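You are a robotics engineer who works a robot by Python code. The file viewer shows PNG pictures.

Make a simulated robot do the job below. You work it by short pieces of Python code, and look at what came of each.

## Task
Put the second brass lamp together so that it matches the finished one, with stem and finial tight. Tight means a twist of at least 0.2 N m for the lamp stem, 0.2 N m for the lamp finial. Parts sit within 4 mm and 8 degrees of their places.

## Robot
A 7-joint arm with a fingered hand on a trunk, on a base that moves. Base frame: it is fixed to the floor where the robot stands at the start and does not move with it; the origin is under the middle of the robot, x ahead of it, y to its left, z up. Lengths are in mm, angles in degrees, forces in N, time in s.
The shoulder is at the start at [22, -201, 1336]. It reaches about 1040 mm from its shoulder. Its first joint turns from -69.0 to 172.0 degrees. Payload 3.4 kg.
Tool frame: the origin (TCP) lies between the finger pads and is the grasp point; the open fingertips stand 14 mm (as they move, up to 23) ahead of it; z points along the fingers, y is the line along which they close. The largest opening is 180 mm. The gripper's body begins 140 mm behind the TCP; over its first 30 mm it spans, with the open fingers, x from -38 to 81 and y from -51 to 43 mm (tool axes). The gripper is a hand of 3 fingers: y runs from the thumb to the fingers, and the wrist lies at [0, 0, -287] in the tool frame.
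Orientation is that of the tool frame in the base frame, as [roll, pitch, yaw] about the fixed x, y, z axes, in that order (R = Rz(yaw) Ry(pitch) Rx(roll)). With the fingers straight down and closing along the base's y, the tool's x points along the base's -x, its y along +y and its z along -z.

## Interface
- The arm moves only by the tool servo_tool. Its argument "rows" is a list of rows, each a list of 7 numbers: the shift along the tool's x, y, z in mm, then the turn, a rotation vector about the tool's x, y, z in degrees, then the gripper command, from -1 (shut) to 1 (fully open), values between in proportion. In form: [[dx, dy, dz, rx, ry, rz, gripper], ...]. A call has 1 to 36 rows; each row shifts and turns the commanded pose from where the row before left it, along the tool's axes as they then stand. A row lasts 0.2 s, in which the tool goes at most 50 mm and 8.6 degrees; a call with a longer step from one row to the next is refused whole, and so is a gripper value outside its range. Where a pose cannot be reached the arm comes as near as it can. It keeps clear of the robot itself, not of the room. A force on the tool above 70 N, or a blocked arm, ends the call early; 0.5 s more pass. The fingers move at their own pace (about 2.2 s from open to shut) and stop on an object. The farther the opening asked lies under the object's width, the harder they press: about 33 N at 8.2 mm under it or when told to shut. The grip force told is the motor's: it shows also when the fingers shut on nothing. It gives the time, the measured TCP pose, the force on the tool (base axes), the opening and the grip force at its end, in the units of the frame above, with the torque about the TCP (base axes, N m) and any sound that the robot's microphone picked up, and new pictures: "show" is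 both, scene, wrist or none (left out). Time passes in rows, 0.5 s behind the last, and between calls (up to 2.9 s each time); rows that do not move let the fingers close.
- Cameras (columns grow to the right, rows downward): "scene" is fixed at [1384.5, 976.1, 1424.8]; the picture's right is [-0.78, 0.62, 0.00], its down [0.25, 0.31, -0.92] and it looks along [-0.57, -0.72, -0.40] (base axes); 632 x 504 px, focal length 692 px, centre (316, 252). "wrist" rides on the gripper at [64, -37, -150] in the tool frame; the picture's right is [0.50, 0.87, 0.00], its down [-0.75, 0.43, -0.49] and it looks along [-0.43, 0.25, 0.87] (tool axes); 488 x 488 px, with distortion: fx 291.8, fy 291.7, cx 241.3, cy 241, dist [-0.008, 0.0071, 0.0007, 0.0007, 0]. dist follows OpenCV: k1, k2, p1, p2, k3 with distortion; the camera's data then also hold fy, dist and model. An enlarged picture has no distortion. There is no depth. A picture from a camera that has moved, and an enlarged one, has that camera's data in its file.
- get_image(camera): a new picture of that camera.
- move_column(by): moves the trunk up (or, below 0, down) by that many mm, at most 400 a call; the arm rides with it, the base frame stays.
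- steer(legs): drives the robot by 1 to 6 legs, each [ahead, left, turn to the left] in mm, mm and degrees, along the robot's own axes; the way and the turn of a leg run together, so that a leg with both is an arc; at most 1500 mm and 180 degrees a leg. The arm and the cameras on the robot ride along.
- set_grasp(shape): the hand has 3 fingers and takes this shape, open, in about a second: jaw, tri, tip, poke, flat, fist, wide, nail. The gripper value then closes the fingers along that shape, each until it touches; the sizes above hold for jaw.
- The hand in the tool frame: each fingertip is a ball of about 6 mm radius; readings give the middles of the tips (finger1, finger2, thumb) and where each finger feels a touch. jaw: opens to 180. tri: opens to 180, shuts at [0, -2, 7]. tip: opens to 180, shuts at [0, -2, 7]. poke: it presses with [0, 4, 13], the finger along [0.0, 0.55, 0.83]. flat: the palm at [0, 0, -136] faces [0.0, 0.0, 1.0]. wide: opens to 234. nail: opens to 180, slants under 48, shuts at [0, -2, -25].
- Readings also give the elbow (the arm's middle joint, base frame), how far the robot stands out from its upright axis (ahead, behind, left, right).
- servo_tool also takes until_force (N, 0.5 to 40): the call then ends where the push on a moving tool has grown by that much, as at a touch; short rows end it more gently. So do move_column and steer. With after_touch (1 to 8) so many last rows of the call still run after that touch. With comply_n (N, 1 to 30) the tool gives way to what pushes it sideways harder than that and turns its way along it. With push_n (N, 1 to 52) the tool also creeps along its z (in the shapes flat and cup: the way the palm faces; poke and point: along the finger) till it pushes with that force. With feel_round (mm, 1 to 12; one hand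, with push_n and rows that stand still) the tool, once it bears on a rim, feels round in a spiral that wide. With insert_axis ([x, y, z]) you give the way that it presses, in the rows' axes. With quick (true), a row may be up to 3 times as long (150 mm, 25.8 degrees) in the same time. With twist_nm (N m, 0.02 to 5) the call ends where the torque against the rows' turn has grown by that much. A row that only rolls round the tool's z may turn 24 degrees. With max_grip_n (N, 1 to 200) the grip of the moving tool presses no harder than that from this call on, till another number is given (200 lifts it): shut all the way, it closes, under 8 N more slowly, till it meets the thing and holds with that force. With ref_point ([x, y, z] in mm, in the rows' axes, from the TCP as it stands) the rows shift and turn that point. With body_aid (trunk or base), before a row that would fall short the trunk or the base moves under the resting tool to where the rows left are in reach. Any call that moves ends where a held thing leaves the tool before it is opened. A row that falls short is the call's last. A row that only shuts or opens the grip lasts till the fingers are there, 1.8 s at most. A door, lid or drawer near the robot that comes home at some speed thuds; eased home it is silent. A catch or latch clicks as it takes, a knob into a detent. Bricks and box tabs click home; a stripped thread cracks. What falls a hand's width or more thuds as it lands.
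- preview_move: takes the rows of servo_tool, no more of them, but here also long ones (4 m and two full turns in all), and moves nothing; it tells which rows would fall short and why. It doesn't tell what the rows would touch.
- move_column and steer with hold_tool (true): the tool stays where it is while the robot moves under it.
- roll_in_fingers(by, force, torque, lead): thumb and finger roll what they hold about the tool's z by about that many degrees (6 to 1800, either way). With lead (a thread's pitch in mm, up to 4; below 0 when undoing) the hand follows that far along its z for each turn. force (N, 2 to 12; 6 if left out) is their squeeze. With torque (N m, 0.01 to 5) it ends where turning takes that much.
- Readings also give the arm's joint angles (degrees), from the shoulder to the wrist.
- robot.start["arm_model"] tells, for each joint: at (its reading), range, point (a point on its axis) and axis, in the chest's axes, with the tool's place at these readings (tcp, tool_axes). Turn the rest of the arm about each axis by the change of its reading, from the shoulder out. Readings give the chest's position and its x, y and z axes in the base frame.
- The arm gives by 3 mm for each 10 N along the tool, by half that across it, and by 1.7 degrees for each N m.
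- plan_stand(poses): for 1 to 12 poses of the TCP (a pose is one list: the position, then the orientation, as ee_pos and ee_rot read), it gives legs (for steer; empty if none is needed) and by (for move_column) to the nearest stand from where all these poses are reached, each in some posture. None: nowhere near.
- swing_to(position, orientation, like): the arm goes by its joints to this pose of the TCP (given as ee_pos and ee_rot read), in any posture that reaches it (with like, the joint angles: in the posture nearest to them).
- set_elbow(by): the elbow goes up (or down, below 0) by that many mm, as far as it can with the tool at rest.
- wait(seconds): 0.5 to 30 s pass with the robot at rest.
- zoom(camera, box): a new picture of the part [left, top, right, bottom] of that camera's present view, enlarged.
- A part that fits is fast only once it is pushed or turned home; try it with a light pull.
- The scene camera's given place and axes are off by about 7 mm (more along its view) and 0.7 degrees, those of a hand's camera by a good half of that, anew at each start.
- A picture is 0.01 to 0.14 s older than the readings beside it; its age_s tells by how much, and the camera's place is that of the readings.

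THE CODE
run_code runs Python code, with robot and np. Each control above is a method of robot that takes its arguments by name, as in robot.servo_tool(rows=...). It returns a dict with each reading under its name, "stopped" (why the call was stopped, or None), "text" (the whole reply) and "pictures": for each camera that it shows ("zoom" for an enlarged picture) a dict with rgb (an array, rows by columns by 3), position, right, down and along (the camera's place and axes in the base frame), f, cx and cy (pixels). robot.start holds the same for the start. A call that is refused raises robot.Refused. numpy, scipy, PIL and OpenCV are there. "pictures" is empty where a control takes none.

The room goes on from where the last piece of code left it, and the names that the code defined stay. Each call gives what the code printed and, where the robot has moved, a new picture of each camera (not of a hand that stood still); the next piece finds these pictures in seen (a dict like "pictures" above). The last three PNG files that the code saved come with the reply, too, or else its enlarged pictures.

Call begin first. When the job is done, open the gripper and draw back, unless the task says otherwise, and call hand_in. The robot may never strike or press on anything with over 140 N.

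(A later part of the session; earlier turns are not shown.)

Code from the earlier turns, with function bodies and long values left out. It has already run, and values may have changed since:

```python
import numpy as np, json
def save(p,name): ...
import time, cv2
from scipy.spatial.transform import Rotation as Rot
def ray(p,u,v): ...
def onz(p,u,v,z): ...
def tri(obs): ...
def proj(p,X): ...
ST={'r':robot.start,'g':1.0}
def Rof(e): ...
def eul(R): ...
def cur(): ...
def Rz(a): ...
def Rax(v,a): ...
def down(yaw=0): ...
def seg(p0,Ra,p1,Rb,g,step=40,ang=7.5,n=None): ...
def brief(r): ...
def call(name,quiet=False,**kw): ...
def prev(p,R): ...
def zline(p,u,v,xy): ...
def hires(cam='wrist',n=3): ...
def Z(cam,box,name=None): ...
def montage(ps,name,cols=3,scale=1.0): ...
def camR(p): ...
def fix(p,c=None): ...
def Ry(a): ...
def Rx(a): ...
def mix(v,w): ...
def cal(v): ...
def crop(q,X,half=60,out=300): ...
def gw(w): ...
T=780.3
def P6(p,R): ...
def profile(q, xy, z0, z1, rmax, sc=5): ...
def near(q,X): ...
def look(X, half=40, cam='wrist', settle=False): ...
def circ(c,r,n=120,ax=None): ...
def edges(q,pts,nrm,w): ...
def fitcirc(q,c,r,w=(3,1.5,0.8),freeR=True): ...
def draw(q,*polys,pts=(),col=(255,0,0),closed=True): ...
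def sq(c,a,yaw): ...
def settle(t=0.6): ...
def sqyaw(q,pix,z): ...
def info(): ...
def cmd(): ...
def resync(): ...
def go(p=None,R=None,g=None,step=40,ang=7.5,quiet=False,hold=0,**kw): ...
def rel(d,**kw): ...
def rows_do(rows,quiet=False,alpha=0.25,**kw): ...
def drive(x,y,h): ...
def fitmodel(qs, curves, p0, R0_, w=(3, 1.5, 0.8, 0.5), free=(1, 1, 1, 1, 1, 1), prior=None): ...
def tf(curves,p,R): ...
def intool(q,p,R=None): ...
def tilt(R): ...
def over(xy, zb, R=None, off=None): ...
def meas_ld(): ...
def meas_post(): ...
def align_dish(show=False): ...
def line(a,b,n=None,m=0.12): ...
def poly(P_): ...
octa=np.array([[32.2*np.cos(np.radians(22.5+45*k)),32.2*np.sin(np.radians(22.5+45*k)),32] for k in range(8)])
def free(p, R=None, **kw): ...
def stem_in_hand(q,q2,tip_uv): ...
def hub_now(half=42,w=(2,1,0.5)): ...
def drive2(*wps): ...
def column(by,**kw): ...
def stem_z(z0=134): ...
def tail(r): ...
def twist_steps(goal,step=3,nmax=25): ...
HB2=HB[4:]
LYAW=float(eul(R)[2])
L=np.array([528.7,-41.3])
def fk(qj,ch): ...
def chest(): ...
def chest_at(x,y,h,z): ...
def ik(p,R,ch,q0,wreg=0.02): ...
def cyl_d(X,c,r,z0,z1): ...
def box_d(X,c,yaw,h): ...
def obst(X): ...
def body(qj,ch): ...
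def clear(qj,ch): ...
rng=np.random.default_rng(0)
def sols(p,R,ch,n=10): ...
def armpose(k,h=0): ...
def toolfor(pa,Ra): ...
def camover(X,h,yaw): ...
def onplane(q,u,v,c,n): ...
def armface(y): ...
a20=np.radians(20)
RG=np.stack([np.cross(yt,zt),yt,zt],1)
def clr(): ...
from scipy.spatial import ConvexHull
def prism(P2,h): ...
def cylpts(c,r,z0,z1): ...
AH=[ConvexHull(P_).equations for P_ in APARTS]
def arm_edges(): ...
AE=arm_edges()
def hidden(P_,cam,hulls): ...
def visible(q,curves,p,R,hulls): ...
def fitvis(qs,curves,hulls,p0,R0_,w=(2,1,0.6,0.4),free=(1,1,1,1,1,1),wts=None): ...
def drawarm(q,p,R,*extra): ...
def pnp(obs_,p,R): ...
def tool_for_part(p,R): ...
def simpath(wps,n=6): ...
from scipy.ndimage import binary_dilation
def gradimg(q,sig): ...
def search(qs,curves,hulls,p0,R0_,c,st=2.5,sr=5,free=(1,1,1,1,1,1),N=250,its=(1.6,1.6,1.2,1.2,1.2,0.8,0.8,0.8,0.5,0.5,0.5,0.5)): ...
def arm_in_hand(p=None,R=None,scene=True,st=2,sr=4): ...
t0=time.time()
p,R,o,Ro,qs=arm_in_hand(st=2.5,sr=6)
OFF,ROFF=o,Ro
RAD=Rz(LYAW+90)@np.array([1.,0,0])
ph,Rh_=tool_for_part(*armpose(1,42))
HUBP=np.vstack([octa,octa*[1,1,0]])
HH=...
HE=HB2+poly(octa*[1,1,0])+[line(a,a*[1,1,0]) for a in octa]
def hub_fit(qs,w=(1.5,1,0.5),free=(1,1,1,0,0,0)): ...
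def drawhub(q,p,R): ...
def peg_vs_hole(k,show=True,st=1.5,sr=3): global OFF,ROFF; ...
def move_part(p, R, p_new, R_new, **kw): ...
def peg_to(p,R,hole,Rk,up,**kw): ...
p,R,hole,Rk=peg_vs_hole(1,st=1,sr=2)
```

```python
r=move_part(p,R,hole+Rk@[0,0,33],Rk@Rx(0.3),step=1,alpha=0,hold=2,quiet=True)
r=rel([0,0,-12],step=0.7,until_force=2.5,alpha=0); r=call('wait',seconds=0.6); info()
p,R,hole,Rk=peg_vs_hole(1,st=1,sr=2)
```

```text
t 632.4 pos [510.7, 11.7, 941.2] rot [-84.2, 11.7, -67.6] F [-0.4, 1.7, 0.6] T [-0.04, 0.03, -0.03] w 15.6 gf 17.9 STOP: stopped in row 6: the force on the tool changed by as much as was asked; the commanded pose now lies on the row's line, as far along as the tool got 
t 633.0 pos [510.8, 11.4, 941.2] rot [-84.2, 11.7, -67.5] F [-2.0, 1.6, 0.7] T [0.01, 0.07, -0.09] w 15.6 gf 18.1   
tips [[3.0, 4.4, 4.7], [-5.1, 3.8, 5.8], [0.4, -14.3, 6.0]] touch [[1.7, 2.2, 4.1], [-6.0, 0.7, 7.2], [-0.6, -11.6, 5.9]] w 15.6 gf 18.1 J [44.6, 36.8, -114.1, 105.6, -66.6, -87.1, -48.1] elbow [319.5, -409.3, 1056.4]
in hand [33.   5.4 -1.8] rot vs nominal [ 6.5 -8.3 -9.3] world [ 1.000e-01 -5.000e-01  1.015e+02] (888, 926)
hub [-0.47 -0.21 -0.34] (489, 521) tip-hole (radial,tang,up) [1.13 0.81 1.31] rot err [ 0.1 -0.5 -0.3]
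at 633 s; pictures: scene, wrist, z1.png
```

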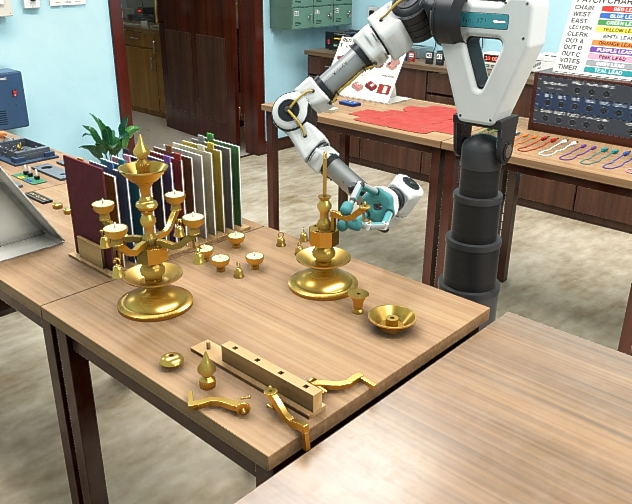

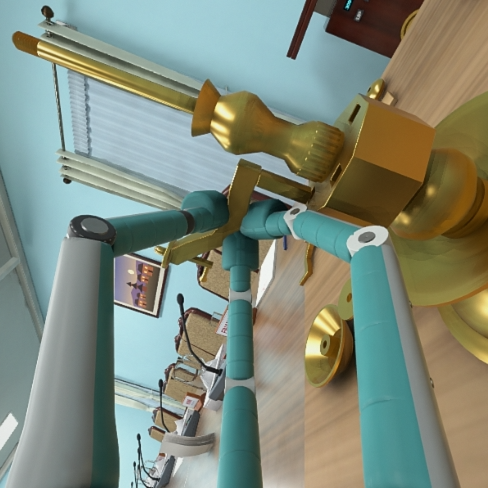

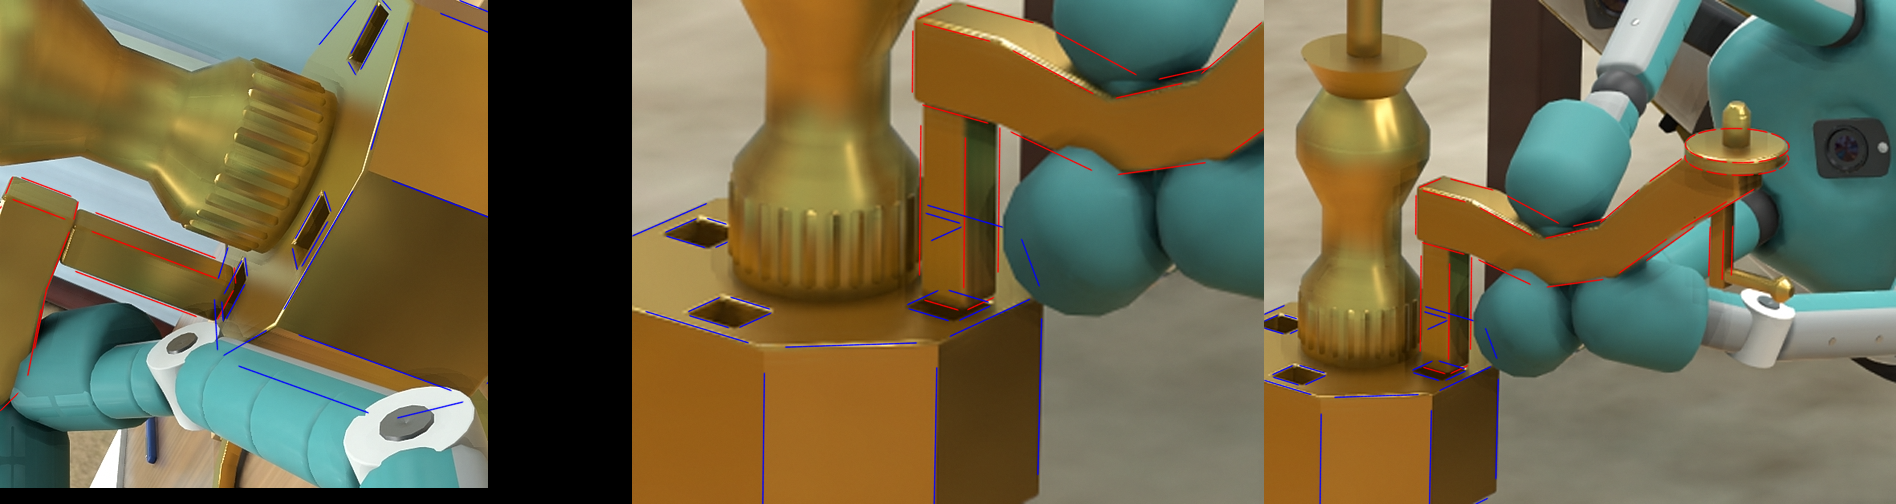

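```python
rel([0,0,3],step=1,quiet=True,alpha=0); settle()
p,R,hole,Rk=peg_vs_hole(1,show=False,st=1,sr=2)
r=move_part(p,R,hole+Rk@[0,0,32.5],Rk@Rz(-5.5),step=1,ang=1.5,alpha=0,hold=2); settle()
p,R,hole,Rk=peg_vs_hole(1,st=1,sr=2)
```

```text
in hand [33.4  5.5 -1.8] rot vs nominal [ 6.6 -7.6 -8.4] world [1.000e-01 2.000e-01 1.024e+02] (860, 927)
hub [ 0.01  0.33 -0.06] (503, 536) tip-hole (radial,tang,up) [-0.17 -0.33  3.92] rot err [0.1 0.2 0.6]
t 636.7 pos [515.5, 12.7, 942.7] rot [-83.8, 11.8, -73.5] F [-0.5, -0.4, -1.6] T [-0.02, 0.01, 0.0] w 15.7 gf 18.0   
in hand [33.6  5.6 -1.8] rot vs nominal [ 7.  -7.3 -8.3] world [ 0.3  0.4 96.5] (878, 907)
hub [-0.28 -0.07 -0.02] (496, 518) tip-hole (radial,tang,up) [-0.03 -0.42  3.28] rot err [ 0.3  0.3 -5.4]
at 638 s; pictures: scene, wrist, z1.png
```

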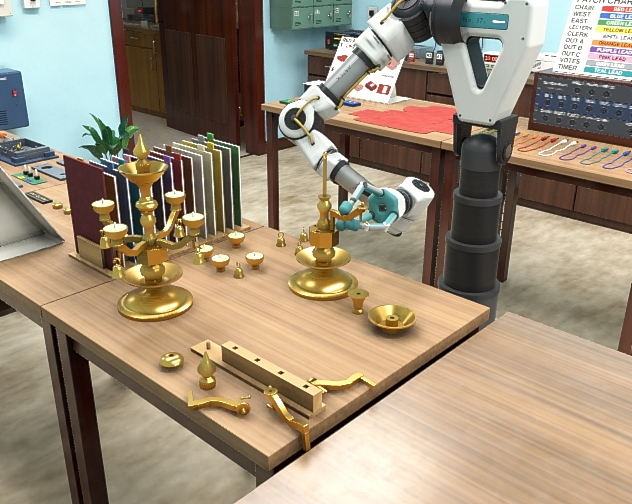

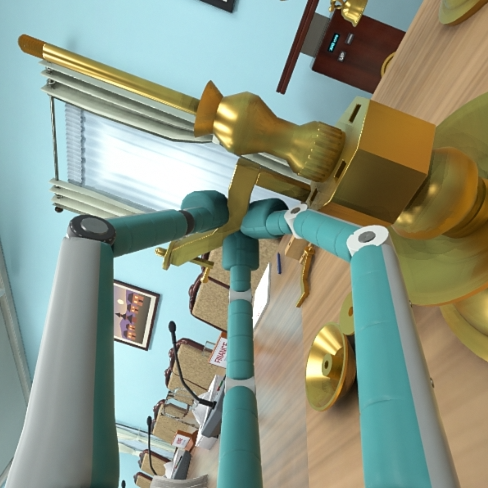

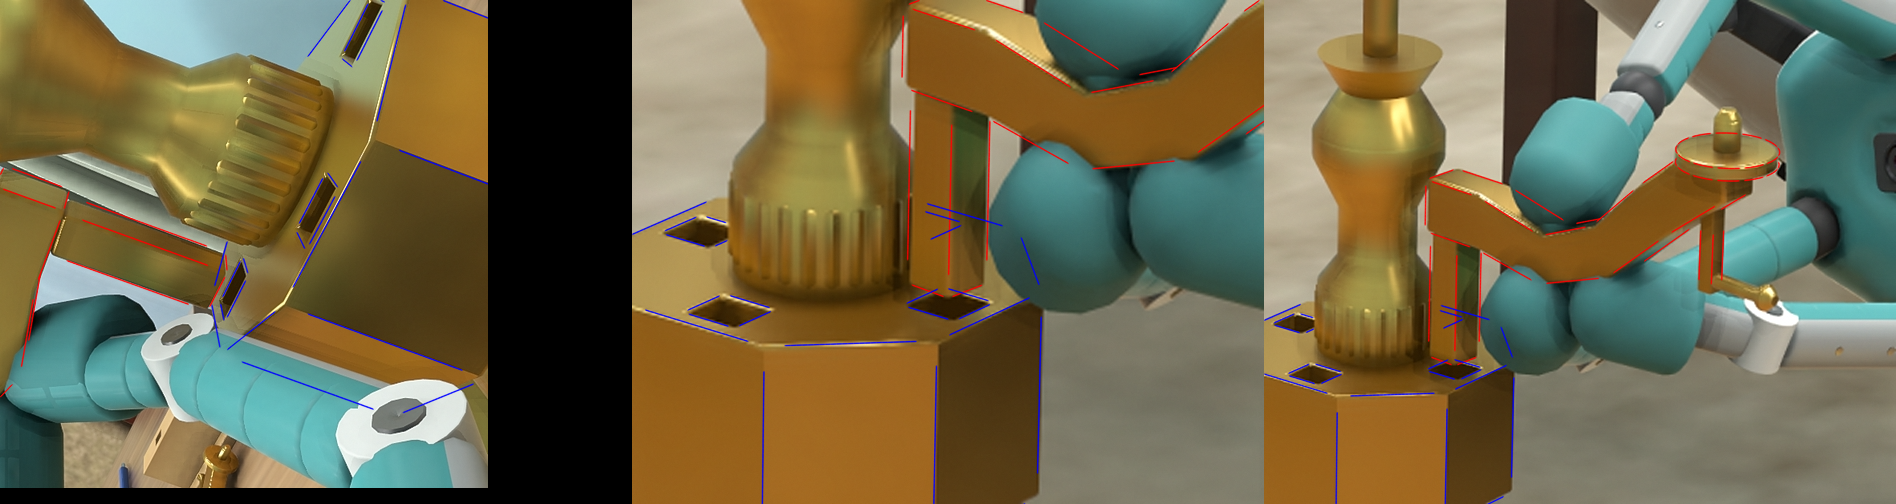

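```python
r=rel([0,0,-10],step=0.7,until_force=3,alpha=0); r=call('wait',seconds=0.6); info()
p,R,hole,Rk=peg_vs_hole(1,st=1,sr=2)
```

```text
t 640.9 pos [512.6, 13.8, 937.0] rot [-83.8, 11.8, -73.5] F [-0.4, 2.3, 0.5] T [0.03, 0.0, -0.03] w 15.6 gf 17.8 STOP: stopped in row 13: the force on the tool changed by as much as was asked; the commanded pose now lies on the row's line, as far along as the tool got 
t 641.5 pos [512.6, 13.7, 937.0] rot [-83.8, 11.8, -73.6] F [-0.6, 2.4, 0.4] T [0.04, -0.01, 0.05] w 15.6 gf 18.4   
tips [[3.0, 4.4, 4.7], [-5.1, 3.8, 5.8], [0.4, -14.3, 6.0]] touch [[3.2, 0.5, 5.1], [-4.2, -0.3, 6.7], [0.7, -11.5, 5.3]] w 15.6 gf 18.4 J [41.5, 32.8, -111.2, 103.1, -64.6, -92.3, -51.1] elbow [309.7, -385.2, 1039.1]
in hand [33.2  6.7 -1.9] rot vs nominal [ 5.2 -6.  -7.5] world [-1.5  1.6 97.3] (881, 918)
hub [-0.18  0.67 -0.18] (483, 525) tip-hole (radial,tang,up) [ 0.17 -0.3  -1.48] rot err [-1.4  1.7 -4.5]
at 641 s; pictures: scene, wrist, z1.png
```

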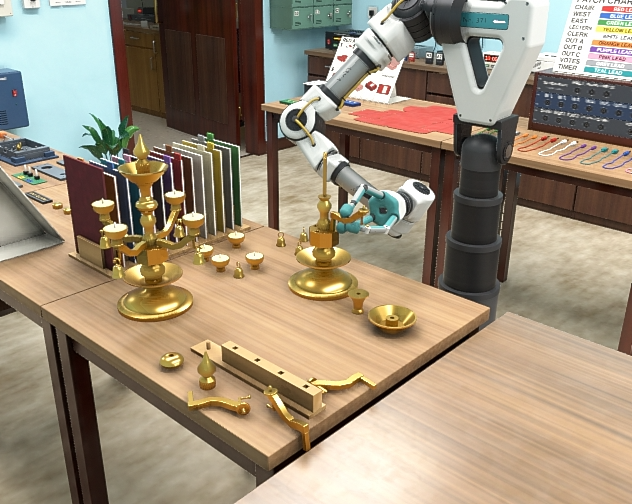

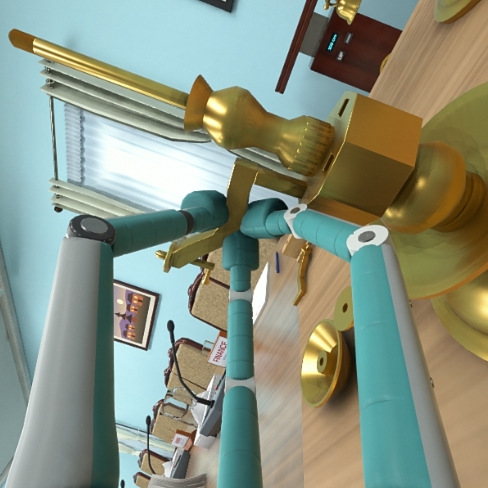

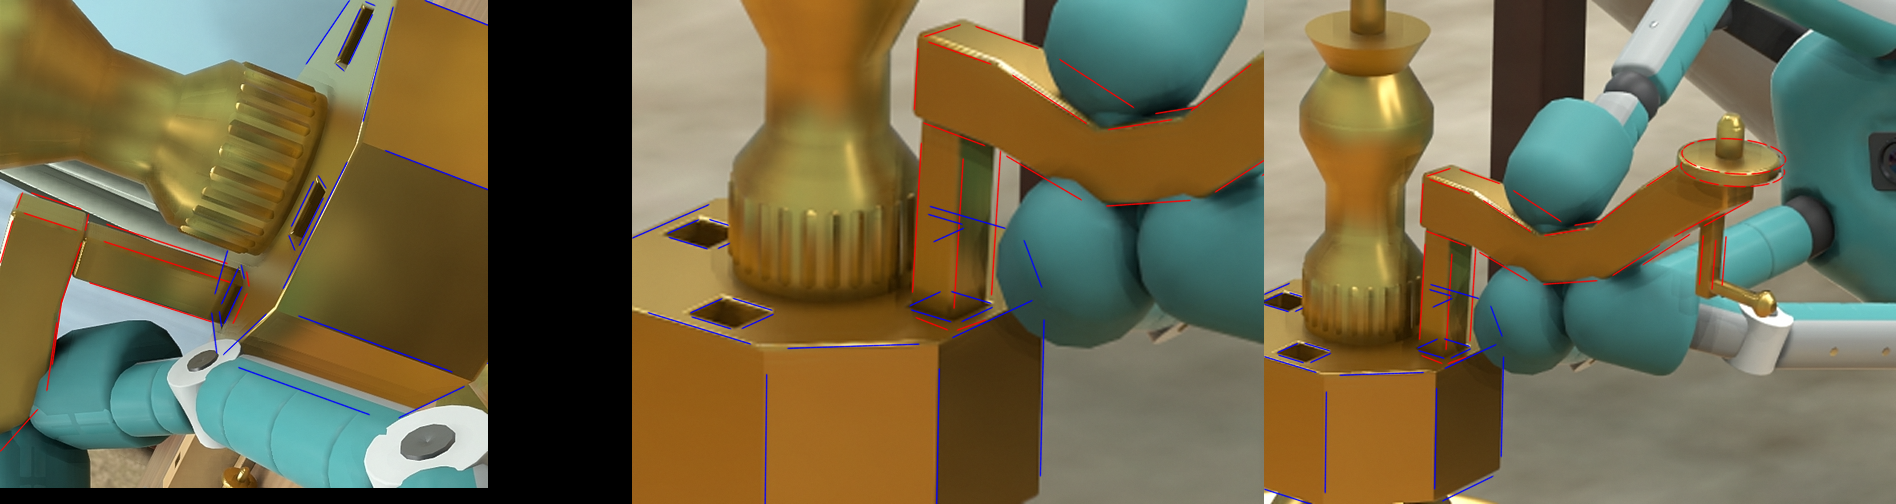

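```python
def meanF(t=0.8):
    r=call('wait',seconds=t,quiet=True); return np.array(r['mean force'])
for i in range(5):
    F=meanF()-[0,0,-1.3]; d=np.clip(F[:2]*0.18,-0.6,0.6); print('F',F.round(1),'T',ST['r']['ft_torque'],'z',ST['r']['ee_pos'][2])
    if F[2]>4.5: break
    r=rel([d[0],d[1],-1.5],step=0.7,alpha=0,quiet=True,hold=1)
print(meanF()); info()
p,R,hole,Rk=peg_vs_hole(1,st=1,sr=2.5)
```

```text
F [-1.2  1.1  0.9] T [0.03, 0.0, -0.08] z 937.0
F [-1.1  2.6  2.3] T [-0.04, -0.01, 0.01] z 934.8
F [-1.   2.1  3.1] T [-0.05, 0.01, 0.01] z 934.0
F [-0.8  4.   4.1] T [-0.11, -0.04, 0.06] z 933.6
F [-0.5  4.3  4.4] T [-0.08, -0.03, 0.05] z 932.7
[-1.05  4.33  3.42]
tips [[3.0, 3.7, 4.1], [-3.9, 5.0, 4.8], [0.1, -13.5, 6.6]] touch [None, None, [1.2, -10.8, 5.9]] w 15.7 gf 18.2 J [41.2, 32.2, -111.2, 101.9, -64.8, -92.1, -50.6] elbow [307.7, -379.8, 1034.6]
in hand [34.6  5.9 -1.1] rot vs nominal [ 5.3  1.7 -6.3] world [-1.9  9.4 98.1] (859, 878)
hub [ 0.08  0.97 -0.13] (500, 556) tip-hole (radial,tang,up) [-0.29 -0.39 -2.49] rot err [-1.6  9.5 -3.6]
at 651 s; pictures: scene, wrist, z1.png
```

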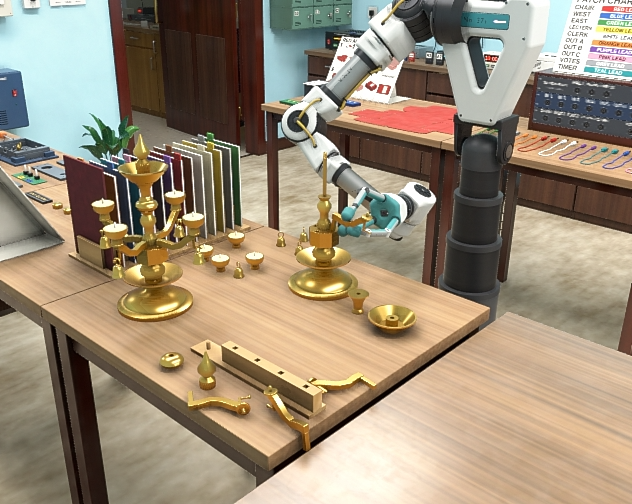

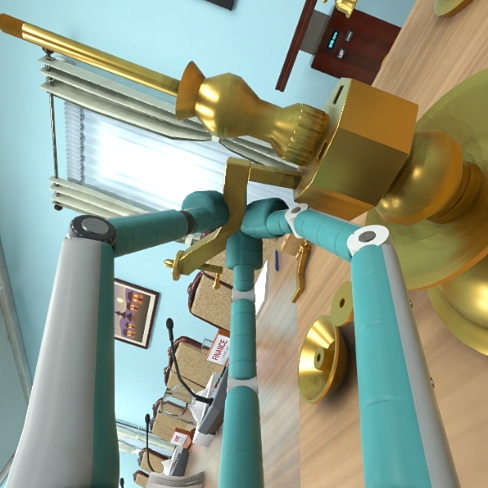

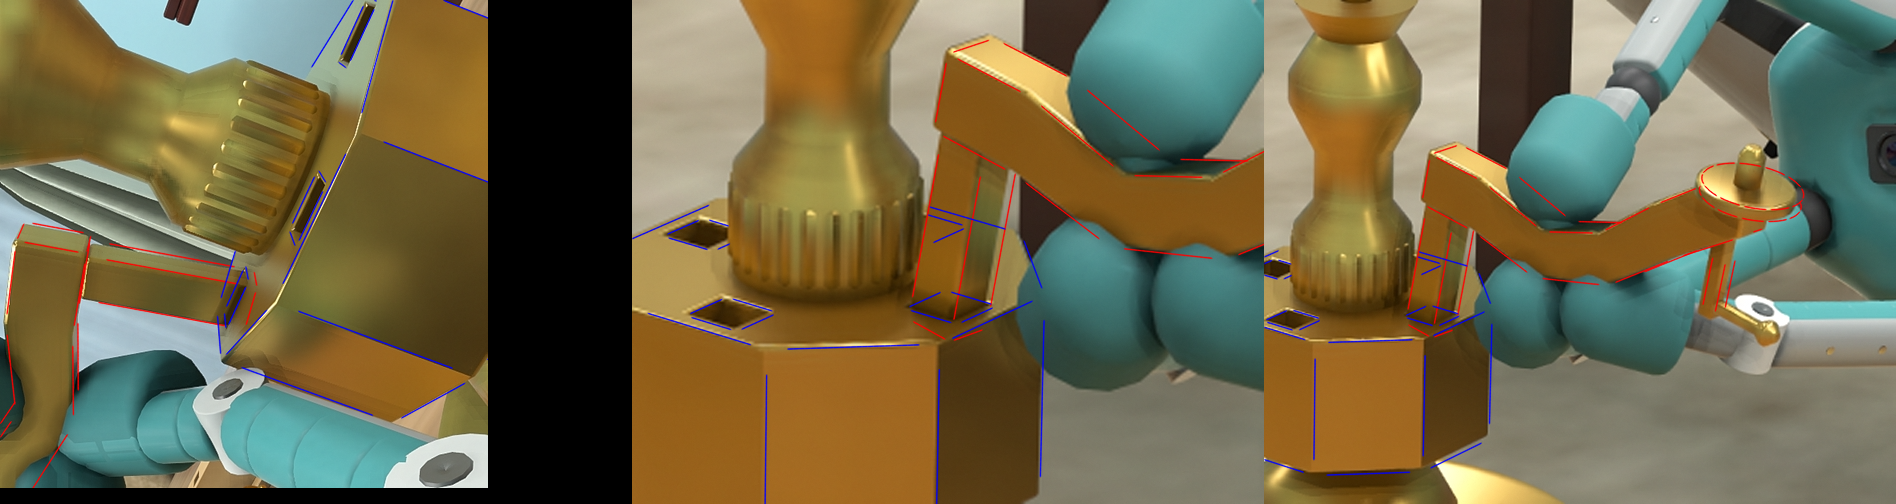

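```python
rel([0,-1,4],step=1,quiet=True,alpha=0); rel([0,1.5,6],step=1,alpha=0); settle()
p,R,hole,Rk=peg_vs_hole(1,show=False,st=1.5,sr=4)
r=move_part(p,R,hole+Rk@[0,0,35],Rk,step=1,ang=1.5,alpha=0,hold=2); settle()
p,R,hole,Rk=peg_vs_hole(1,st=1,sr=2)
```

```text
t 654.5 pos [512.3, 15.7, 938.5] rot [-83.8, 11.9, -73.4] F [0.1, -0.2, -1.7] T [-0.02, 0.0, -0.03] w 15.0 gf 18.4   
in hand [33.8  5.7  0.1] rot vs nominal [ 5.2 -3.2 -7.5] world [-1.7  4.3 97.2] (825, 874)
hub [-0.44  0.51 -0.29] (489, 529) tip-hole (radial,tang,up) [0.49 0.48 0.75] rot err [-1.5  4.4 -4.6]
t 657.2 pos [511.8, 12.8, 945.4] rot [-85.0, 16.2, -69.1] F [0.4, 0.9, -1.1] T [-0.01, 0.02, 0.0] w 14.9 gf 18.2   
in hand [33.8  5.3  0. ] rot vs nominal [ 5.9 -3.2 -7.4] world [  0.9   0.3 101.9] (886, 916)
hub [-0.47 -0.25 -0.16] (549, 585) tip-hole (radial,tang,up) [ 0.66 -0.52  4.56] rot err [0.9 0.3 0.1]
at 658 s; pictures: scene, wrist, z1.png
```

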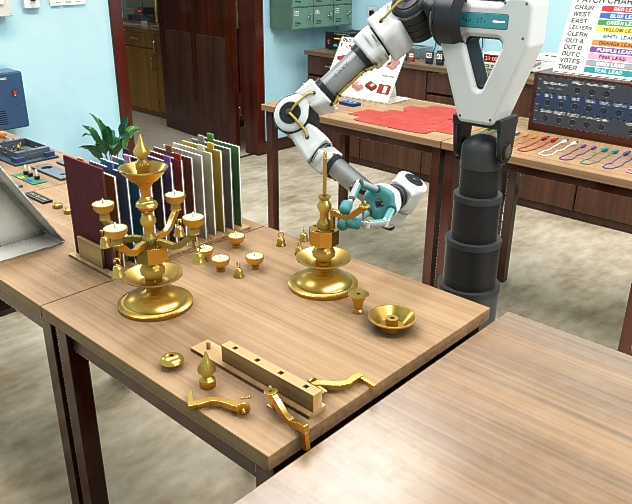

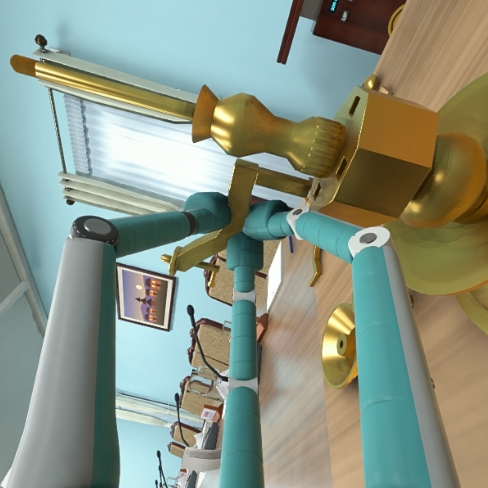

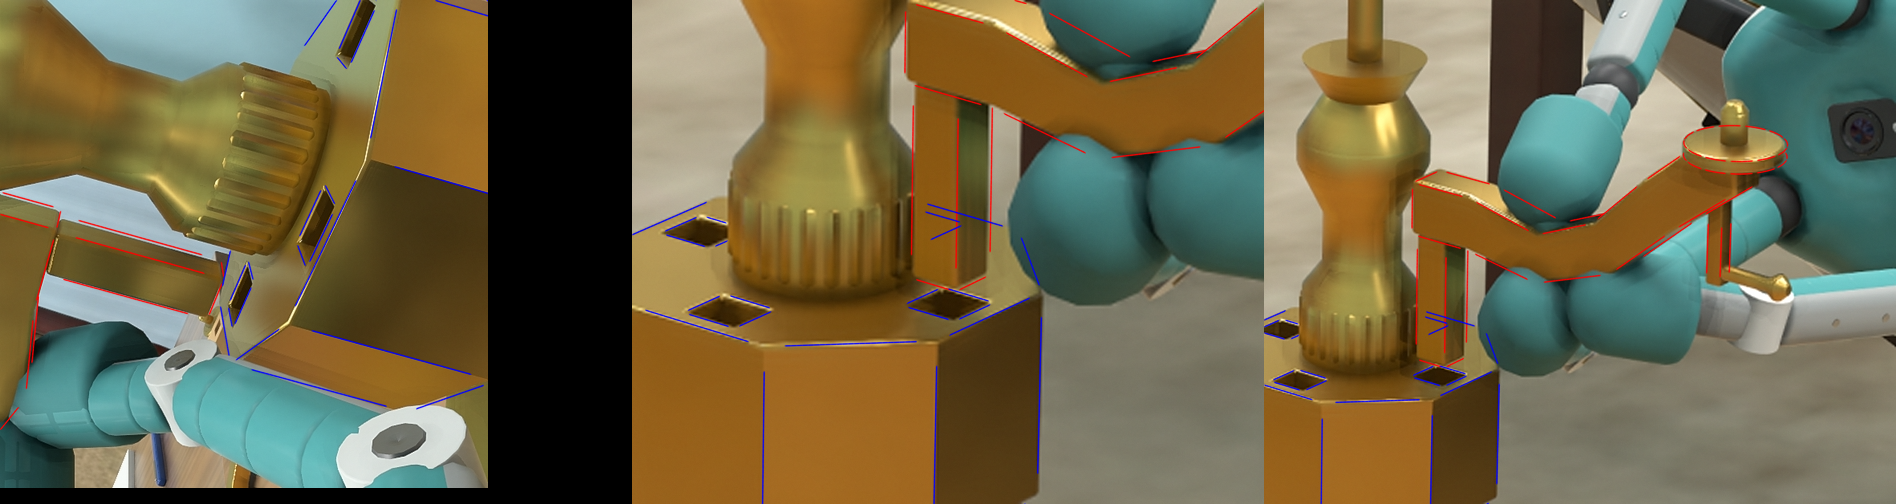

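```python
r=move_part(p,R,hole+Rk@Ry(-1)@[0,0,30]+[0,0,2.5],Rk@Ry(-1),step=1,ang=1,alpha=0,hold=2,quiet=True); settle()
p,R,hole,Rk=peg_vs_hole(1,show=False,st=0.7,sr=1.5)
e=hole-(p+R@[0,0,-30]); 
if np.linalg.norm(e[:2])>0.45: rel([e[0]*0.8,e[1]*0.8,0],quiet=True,alpha=0,hold=1)
r=rel([0,0,-14],step=0.7,until_force=2.5,alpha=0); print(meanF(),ST['r']['ft_torque'])
p,R,hole,Rk=peg_vs_hole(1,st=1,sr=2)
```

```text
in hand [33.6  5.2  0.1] rot vs nominal [ 5.8 -3.  -7.2] world [ -0.4  -0.6 102.2] (862, 906)
hub [-0.15 -0.2   0.05] (549, 584) tip-hole (radial,tang,up) [0.16 0.56 2.77] rot err [-0.4 -0.6  0.3]
t 662.9 pos [511.5, 11.4, 938.4] rot [-83.8, 17.0, -68.7] F [0.1, 0.1, -0.9] T [0.0, 0.02, 0.01] w 14.2 gf 18.1 STOP: stopped in row 12: the force on the tool changed by as much as was asked; the commanded pose now lies on the row's line, as far along as the tool got 
[ 0.02  0.28 -1.1 ] [0.0, 0.01, -0.05]
in hand [33.9  5.   0.5] rot vs nominal [ 5.6 -3.  -7.3] world [ -0.5  -0.5 102. ] (871, 888)
hub [-0.54 -0.52 -0.31] (504, 541) tip-hole (radial,tang,up) [-0.1  -0.06 -3.24] rot err [-0.5 -0.5  0.1]
at 664 s; pictures: scene, wrist, z1.png
```

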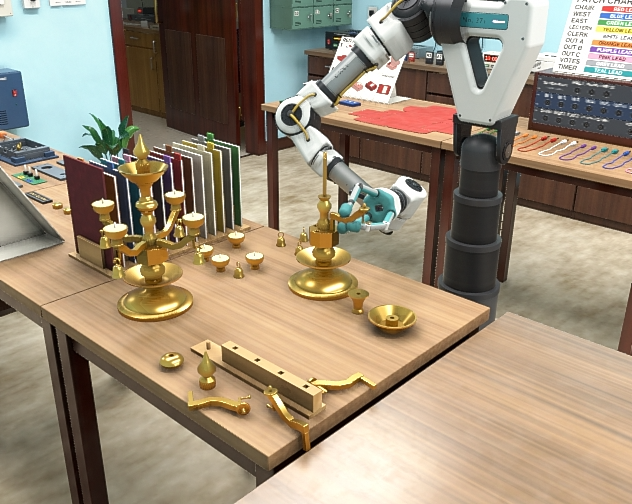

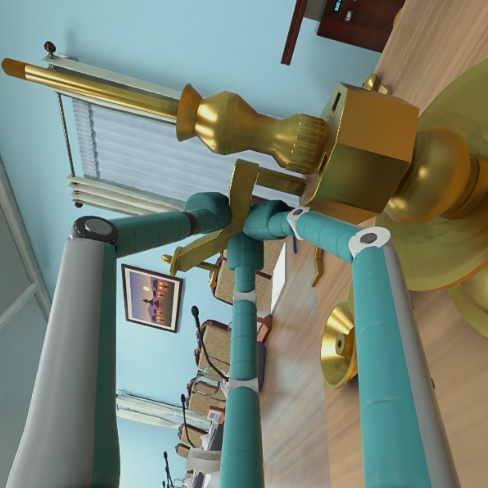

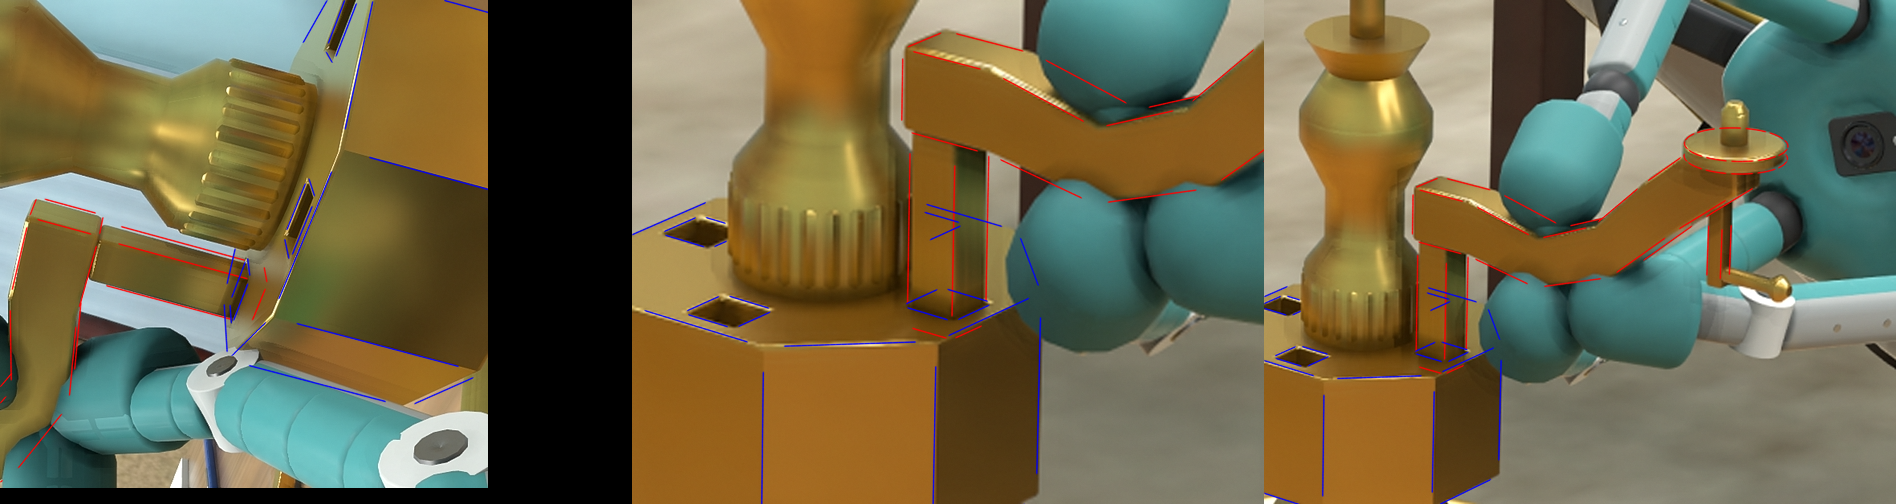

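```python
def sink(total,stage=2.5,lim=2.5,F0=(0,0,-1.25)):
    done=0
    while done<total-0.01:
        s_=min(stage,total-done); r=rel([0,0,-s_],step=0.85,alpha=0,quiet=True,hold=3); done+=s_
        F=np.array(r['mean force'])-F0; print(round(done,1),'F',F.round(1),'T',r['ft_torque'],'z',r['ee_pos'][2])
        if np.linalg.norm(F)>lim: return False
    return True
ok=sink(20)
p,R,hole,Rk=peg_vs_hole(1,st=1,sr=2)
```

```text
2.5 F [-0.3  0.4 -0.1] T [0.01, 0.0, -0.01] z 937.1
5.0 F [ 0.  -0.2 -0.3] T [-0.05, 0.0, -0.01] z 933.8
7.5 F [-0.1  0.8  0.1] T [-0.01, -0.01, 0.0] z 931.6
10.0 F [0.1 0.1 0. ] T [-0.02, -0.02, -0.03] z 927.1
12.5 F [-0.   0.3  0.3] T [-0.03, 0.01, -0.01] z 927.8
15.0 F [0.5 0.3 0.2] T [-0.04, 0.03, 0.03] z 924.4
17.5 F [ 0.3 -0.   0.2] T [-0.03, 0.02, 0.05] z 920.4
20.0 F [ 0.2 -0.9  0.1] T [0.0, 0.02, 0.01] z 919.6
in hand [34.1  5.3  0.6] rot vs nominal [ 6.  -1.4 -6.8] world [ -0.2   1.1 102.4] (691, 724)
hub [-1.31 -1.27 -0.75] (445, 489) tip-hole (radial,tang,up) [  0.09  -0.04 -21.35] rot err [-0.2  1.1  0.6]
at 674 s; pictures: scene, wrist, z1.png
```

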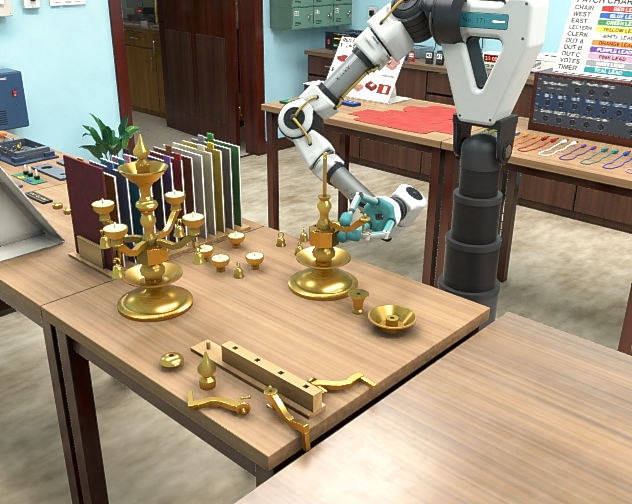

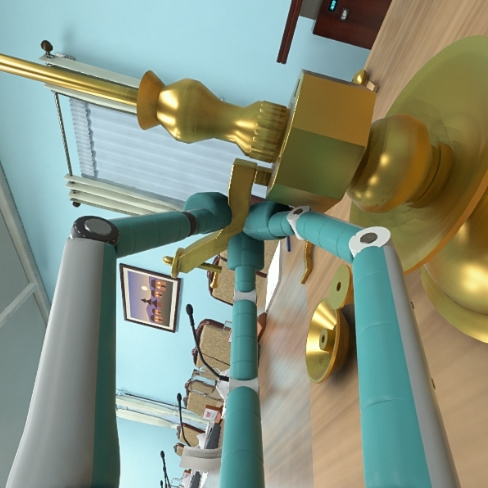

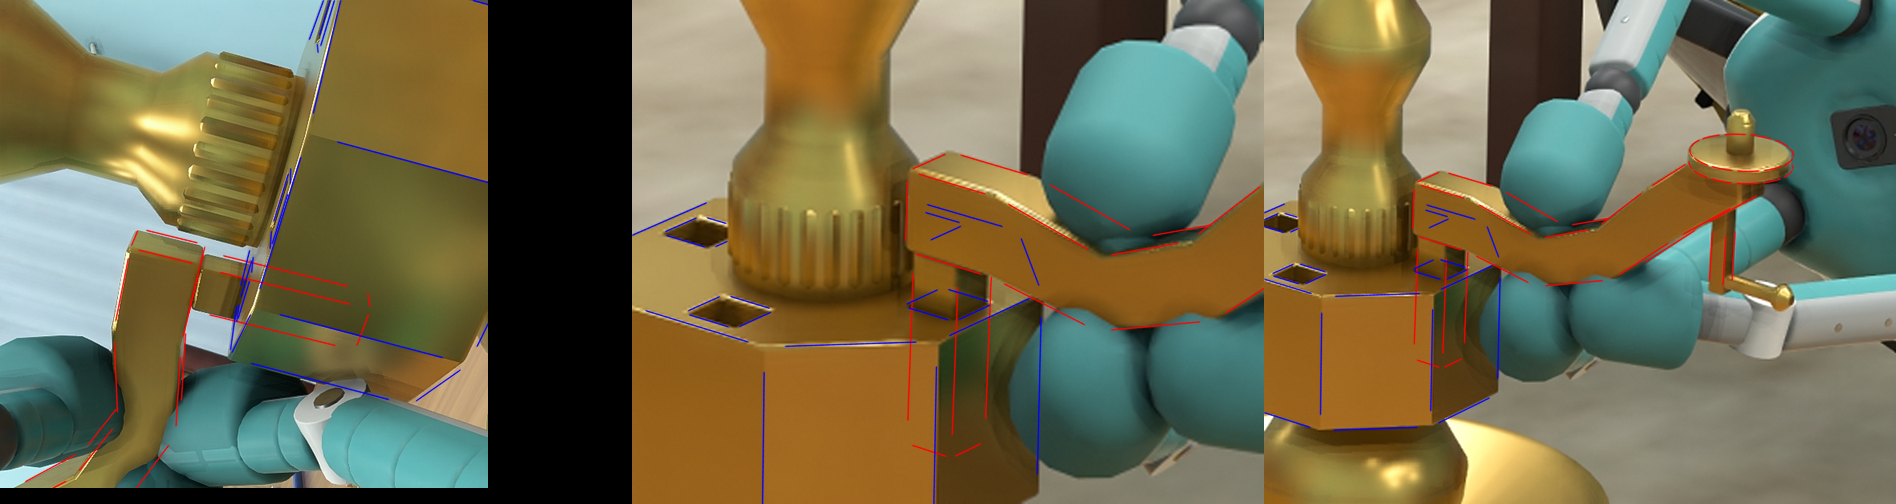

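```python
def release_side(k=1):
    pa_,Ra_=armpose(k); pt,Rt=cmd(); along=Ra_@np.array([np.cos(a20),0,np.sin(a20)])
    for w,s_ in [(13,1),(17,3.5),(23,3.5)]:
        r=go(cmd()[0]+along*s_,g=gw(w),step=1.5,hold=2,quiet=True,alpha=0); print(w,r['mean force'],r['touch'] if 'touch' in r else None,r['fingertips'])
    r=go(cmd()[0]+Ra_@[3,14,0],step=2,until_force=3,alpha=0)
    if not r['stopped']: r=go(cmd()[0]+Ra_@[15,35,0],step=5,until_force=4)
    return r
ok=sink(9,stage=1.5,lim=2.0)
r=release_side(); settle()
def arm_on_hub(k,p=None,R=None,wrist=True,st=1.5,sr=2):
    if p is None: p,R=armpose(k)
    qs=([look(p+R@[38,0,10],64)] if wrist else [])+[look(p+R@[38,0,10],55,'scene')]
    AE2=[c for c in AE if c[:,2].min()>-8]
    p,R=search(qs,AE2,AH+[H_ for H_ in []],p,R,np.array([35,0,3.]),st,sr); p,R,n=fitvis(qs,AE2,AH,p,R,w=(1,0.6,0.4))
    p0,Rk=armpose(k); print('arm',k,'off',(Rk.T@(p-p0)).round(1),'rot',np.degrees(Rot.from_matrix(Rk.T@R).as_rotvec()).round(1),n); return p,R,qs
p,R,qs=arm_on_hub(1); montage([drawarm(x,p,R) for x in qs],'z1.png',cols=2)
```

```text
1.5 F [-0.  -1.4  0.6] T [-0.03, 0.0, 0.02] z 917.8
3.0 F [ 0.2 -1.3  0.5] T [0.0, 0.0, -0.01] z 915.9
4.5 F [ 0.4 -0.2  0.3] T [-0.04, 0.01, -0.02] z 915.2
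6.0 F [ 0.3 -1.3  0.3] T [-0.02, 0.0, -0.01] z 913.2
7.5 F [ 0.2 -1.1  0.8] T [-0.01, 0.0, 0.01] z 913.0
9.0 F [-0.5 -0.4  2.2] T [-0.01, -0.01, -0.03] z 911.9
13 [-0.69, -1.92, 0.69] [[2.3, 4.5, 5.1], [-3.0, 4.0, 4.8], [0.2, -10.4, 6.6]] [[4.5, 6.2, 4.7], [-5.4, 5.8, 5.5], [0.0, -12.8, 7.2]]
17 [0.28, -0.96, 0.03] [[2.9, 2.7, 5.1], [-4.1, 3.1, 5.0], [0.4, -10.4, 6.6]] [[6.1, 7.4, 3.5], [-5.5, 5.8, 4.3], [0.3, -14.4, 6.9]]
23 [0.11, 0.32, 0.06] None [[14.6, 8.0, 6.8], [-14.2, 9.5, 7.4], [-0.4, -17.4, 6.8]]
t 687.2 pos [494.2, 18.7, 912.5] rot [-83.7, 17.1, -68.7] F [-0.3, 0.1, -0.1] T [0.0, 0.03, 0.02] w 24.2 gf 0.2   
t 689.2 pos [456.5, 26.5, 913.3] rot [-83.7, 17.1, -68.7] F [0.1, -0.3, 0.1] T [0.01, 0.02, 0.0] w 24.2 gf 0.0   
arm 1 off [0.3 0.4 0.5] rot [0.1 1.1 1. ] (622, 675)
at 690 s; pictures: scene, wrist, z1.png
```

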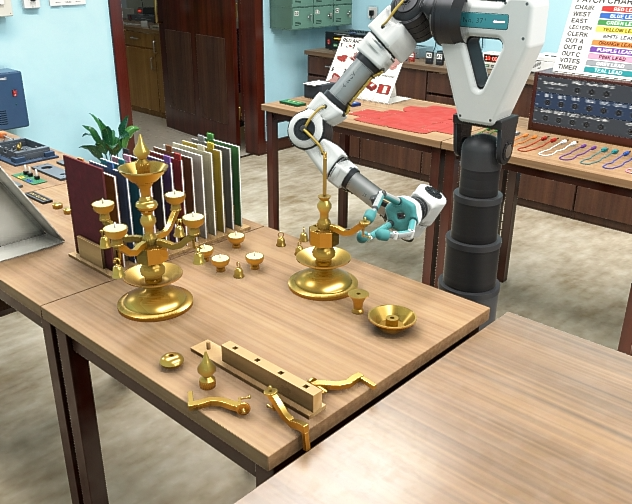

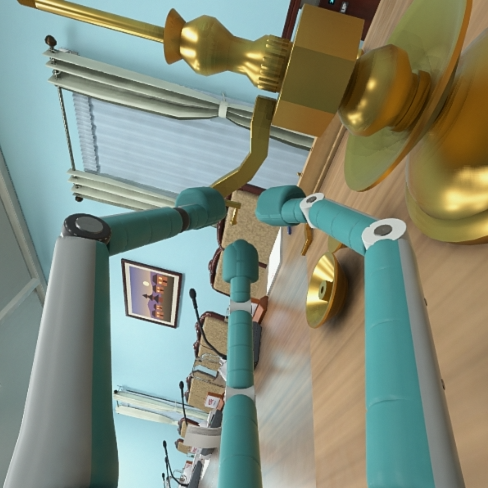

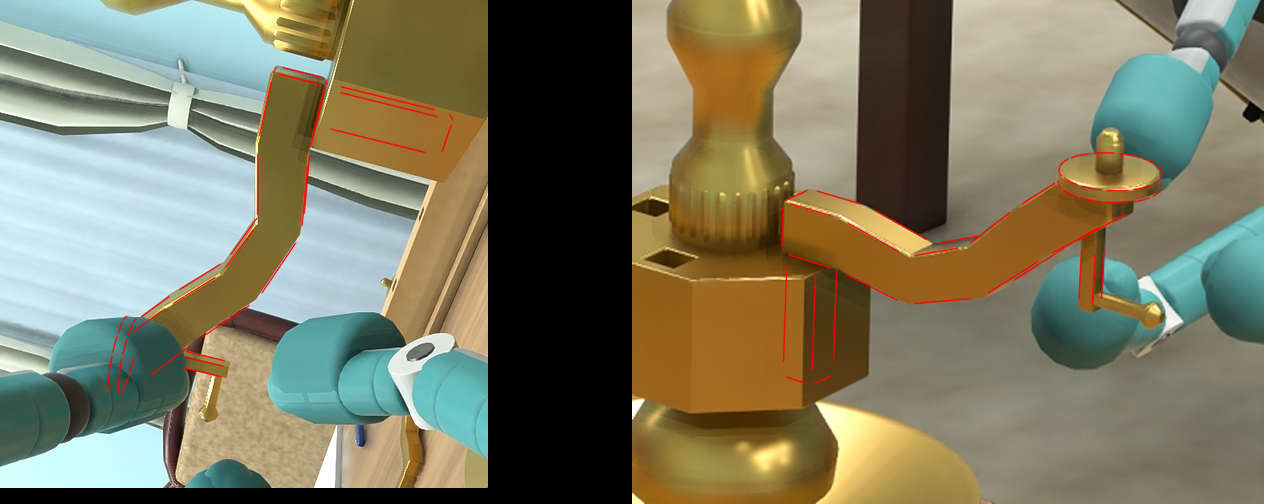

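```python
def follow(wps,minc=15,**kw):
    w=simpath(wps)
    if w[0]<minc: print('NOT RUN'); return False
    for p_,R_ in wps:
        r=go(p_,R_,step=25,ang=6,quiet=True,**kw)
        if r['stopped'] or np.linalg.norm(cur()[0]-p_)>12: brief(r); info(); return False
    free(*wps[-1]); print(ST['r']['joint angles'],clr()); return True
def simpath(wps,n=6):
    qj=np.array(ST['r']['joint angles'],float); ch=chest(); p0,Ra=cmd(); worst=(999,''); em=0
    for p1,Rb in wps:
        p1=np.array(p1,float); rv=Rot.from_matrix(Ra.T@Rb).as_rotvec()
        for t in np.linspace(0,1,n+1)[1:]:
            qj,e=ik(p0+t*(p1-p0),Ra@Rot.from_rotvec(rv*t).as_matrix(),ch,qj,0.1); c=clear(qj,ch); worst=min(worst,c); em=max(em,e)
        p0,Ra=p1,Rb
    print('sim end',qj.round(),'ik err',round(em,1),'worst',worst)
    return worst if em<8 else (-999,'ik')
RT=Ry(5)@np.array([[1,0,0],[0,-1,0],[0,0,-1.]]); PT=np.array([27,-4,5])-RT[:,2]*7; print(RT.round(2),PT)
def topgrasp(p,R): return p+R@PT,R@RT
pg,Rg=topgrasp(*armpose(1))
Rc=cmd()[1]
follow([([430,45,940],Rc),([440,100,1020],Rc),([510,150,1030],down(102)),([520,130,1050],down(10)),([515,100,1050],Rg),(pg+Rg@[0,0,-75],Rg)])
```

```text
[[ 1.    0.   -0.09]
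 [ 0.   -1.    0.  ]
 [-0.09  0.   -1.  ]] [27.6100902  -4.         11.97336289]
sim end [  74.   25.  -73.  112.   78. -109.   81.] ik err 0.2 worst (57, 'lamp')
t 705.4 pos [520.2, 14.5, 999.2] rot [179.9, 5.1, 101.8] F [0.7, -0.4, -1.0] T [-0.01, -0.01, 0.0] w 24.2 gf 0.0   
[85.8, 26.6, -87.8, 111.8, 85.1, -96.8, 83.4] (65, 'lamp')
at 705 s; pictures: scene, wrist
```

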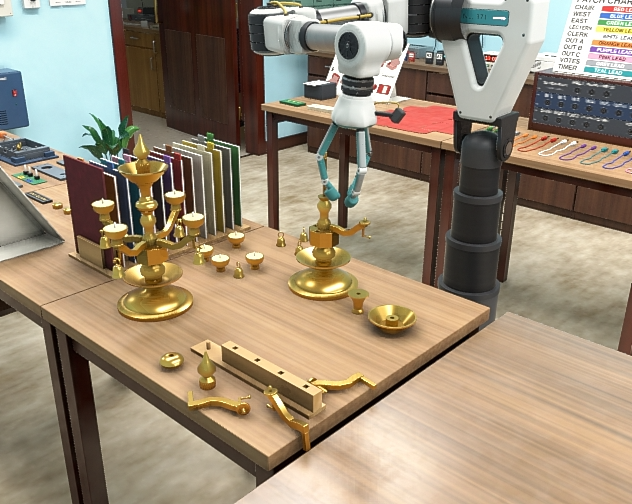

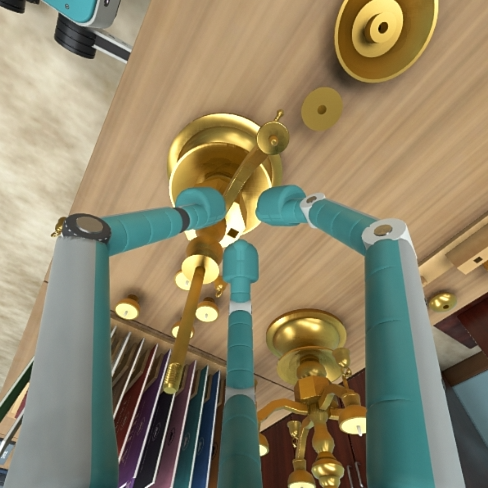

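```python
def take_from_hub(k=1,grip=25):
    global OFF,ROFF
    pg,Rg=topgrasp(*armpose(k)); r=go(pg+Rg@[0,0,-22],Rg,g=gw(26),step=5,until_force=3); settle()
    if r['stopped']: return False
    p,R,qs=arm_on_hub(k,st=1,sr=1.5); pg,Rg=topgrasp(p,armpose(k)[1]); d=pg-qs[0]['tool'][0]; print(d)
    r=go(cmd()[0]+[d[0],d[1],d[2]*0.5],step=2,quiet=True,alpha=0); r=rel([0,0,d[2]*0.5],step=1.5,until_force=3.5,alpha=0)
    r=go(g=gw(12),hold=1,quiet=True,max_grip_n=grip); r=go(g=-1,hold=4,max_grip_n=grip); print(r['mean force']); info()
    pt,Rt=cur(); OFF,ROFF=Rt.T@(p-pt),Rt.T@R; return True
ok=take_from_hub()
if ok:
    p,R,o,Ro,qs=arm_in_hand(st=1,sr=2); OFF,ROFF=o,Ro; montage([drawarm(x,p,R) for x in qs],'z1.png')
```

```text
t 708.1 pos [522.2, 9.8, 947.0] rot [179.9, 5.1, 101.8] F [-0.3, 0.1, -0.7] T [-0.02, -0.02, -0.02] w 27.6 gf 0.1   
arm 1 off [ 1.4 -0.5  1.1] rot [0.9 0.9 0.8] (523, 665)
[  0.98868621  -0.3325327  -21.72850993]
t 712.3 pos [522.3, 9.7, 922.6] rot [179.9, 5.1, 101.8] F [0.7, -0.2, 0.3] T [-0.04, 0.01, -0.02] w 27.6 gf 0.1   
t 715.0 pos [522.2, 9.5, 922.1] rot [179.9, 5.1, 101.7] F [0.0, -0.2, -0.6] T [0.02, 0.01, -0.03] w 15.0 gf 24.9   
[-0.17, -0.28, -0.31]
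tips [[3.3, 5.4, 3.4], [-2.3, 4.9, 4.2], [-0.1, -11.6, 4.2]] touch [None, None, [-0.6, -9.2, 5.5]] w 15.0 gf 24.9 J [79.3, 26.8, -92.1, 110.0, 77.0, -91.9, 82.2] elbow [438.3, -324.2, 1237.2]
in hand [27.9 -3.2 11. ] rot vs nominal [-14.9 115.2 114.6] world [  1.1   0.7 102.4] (580, 671)
at 715 s; pictures: scene, wrist, z1.png
```

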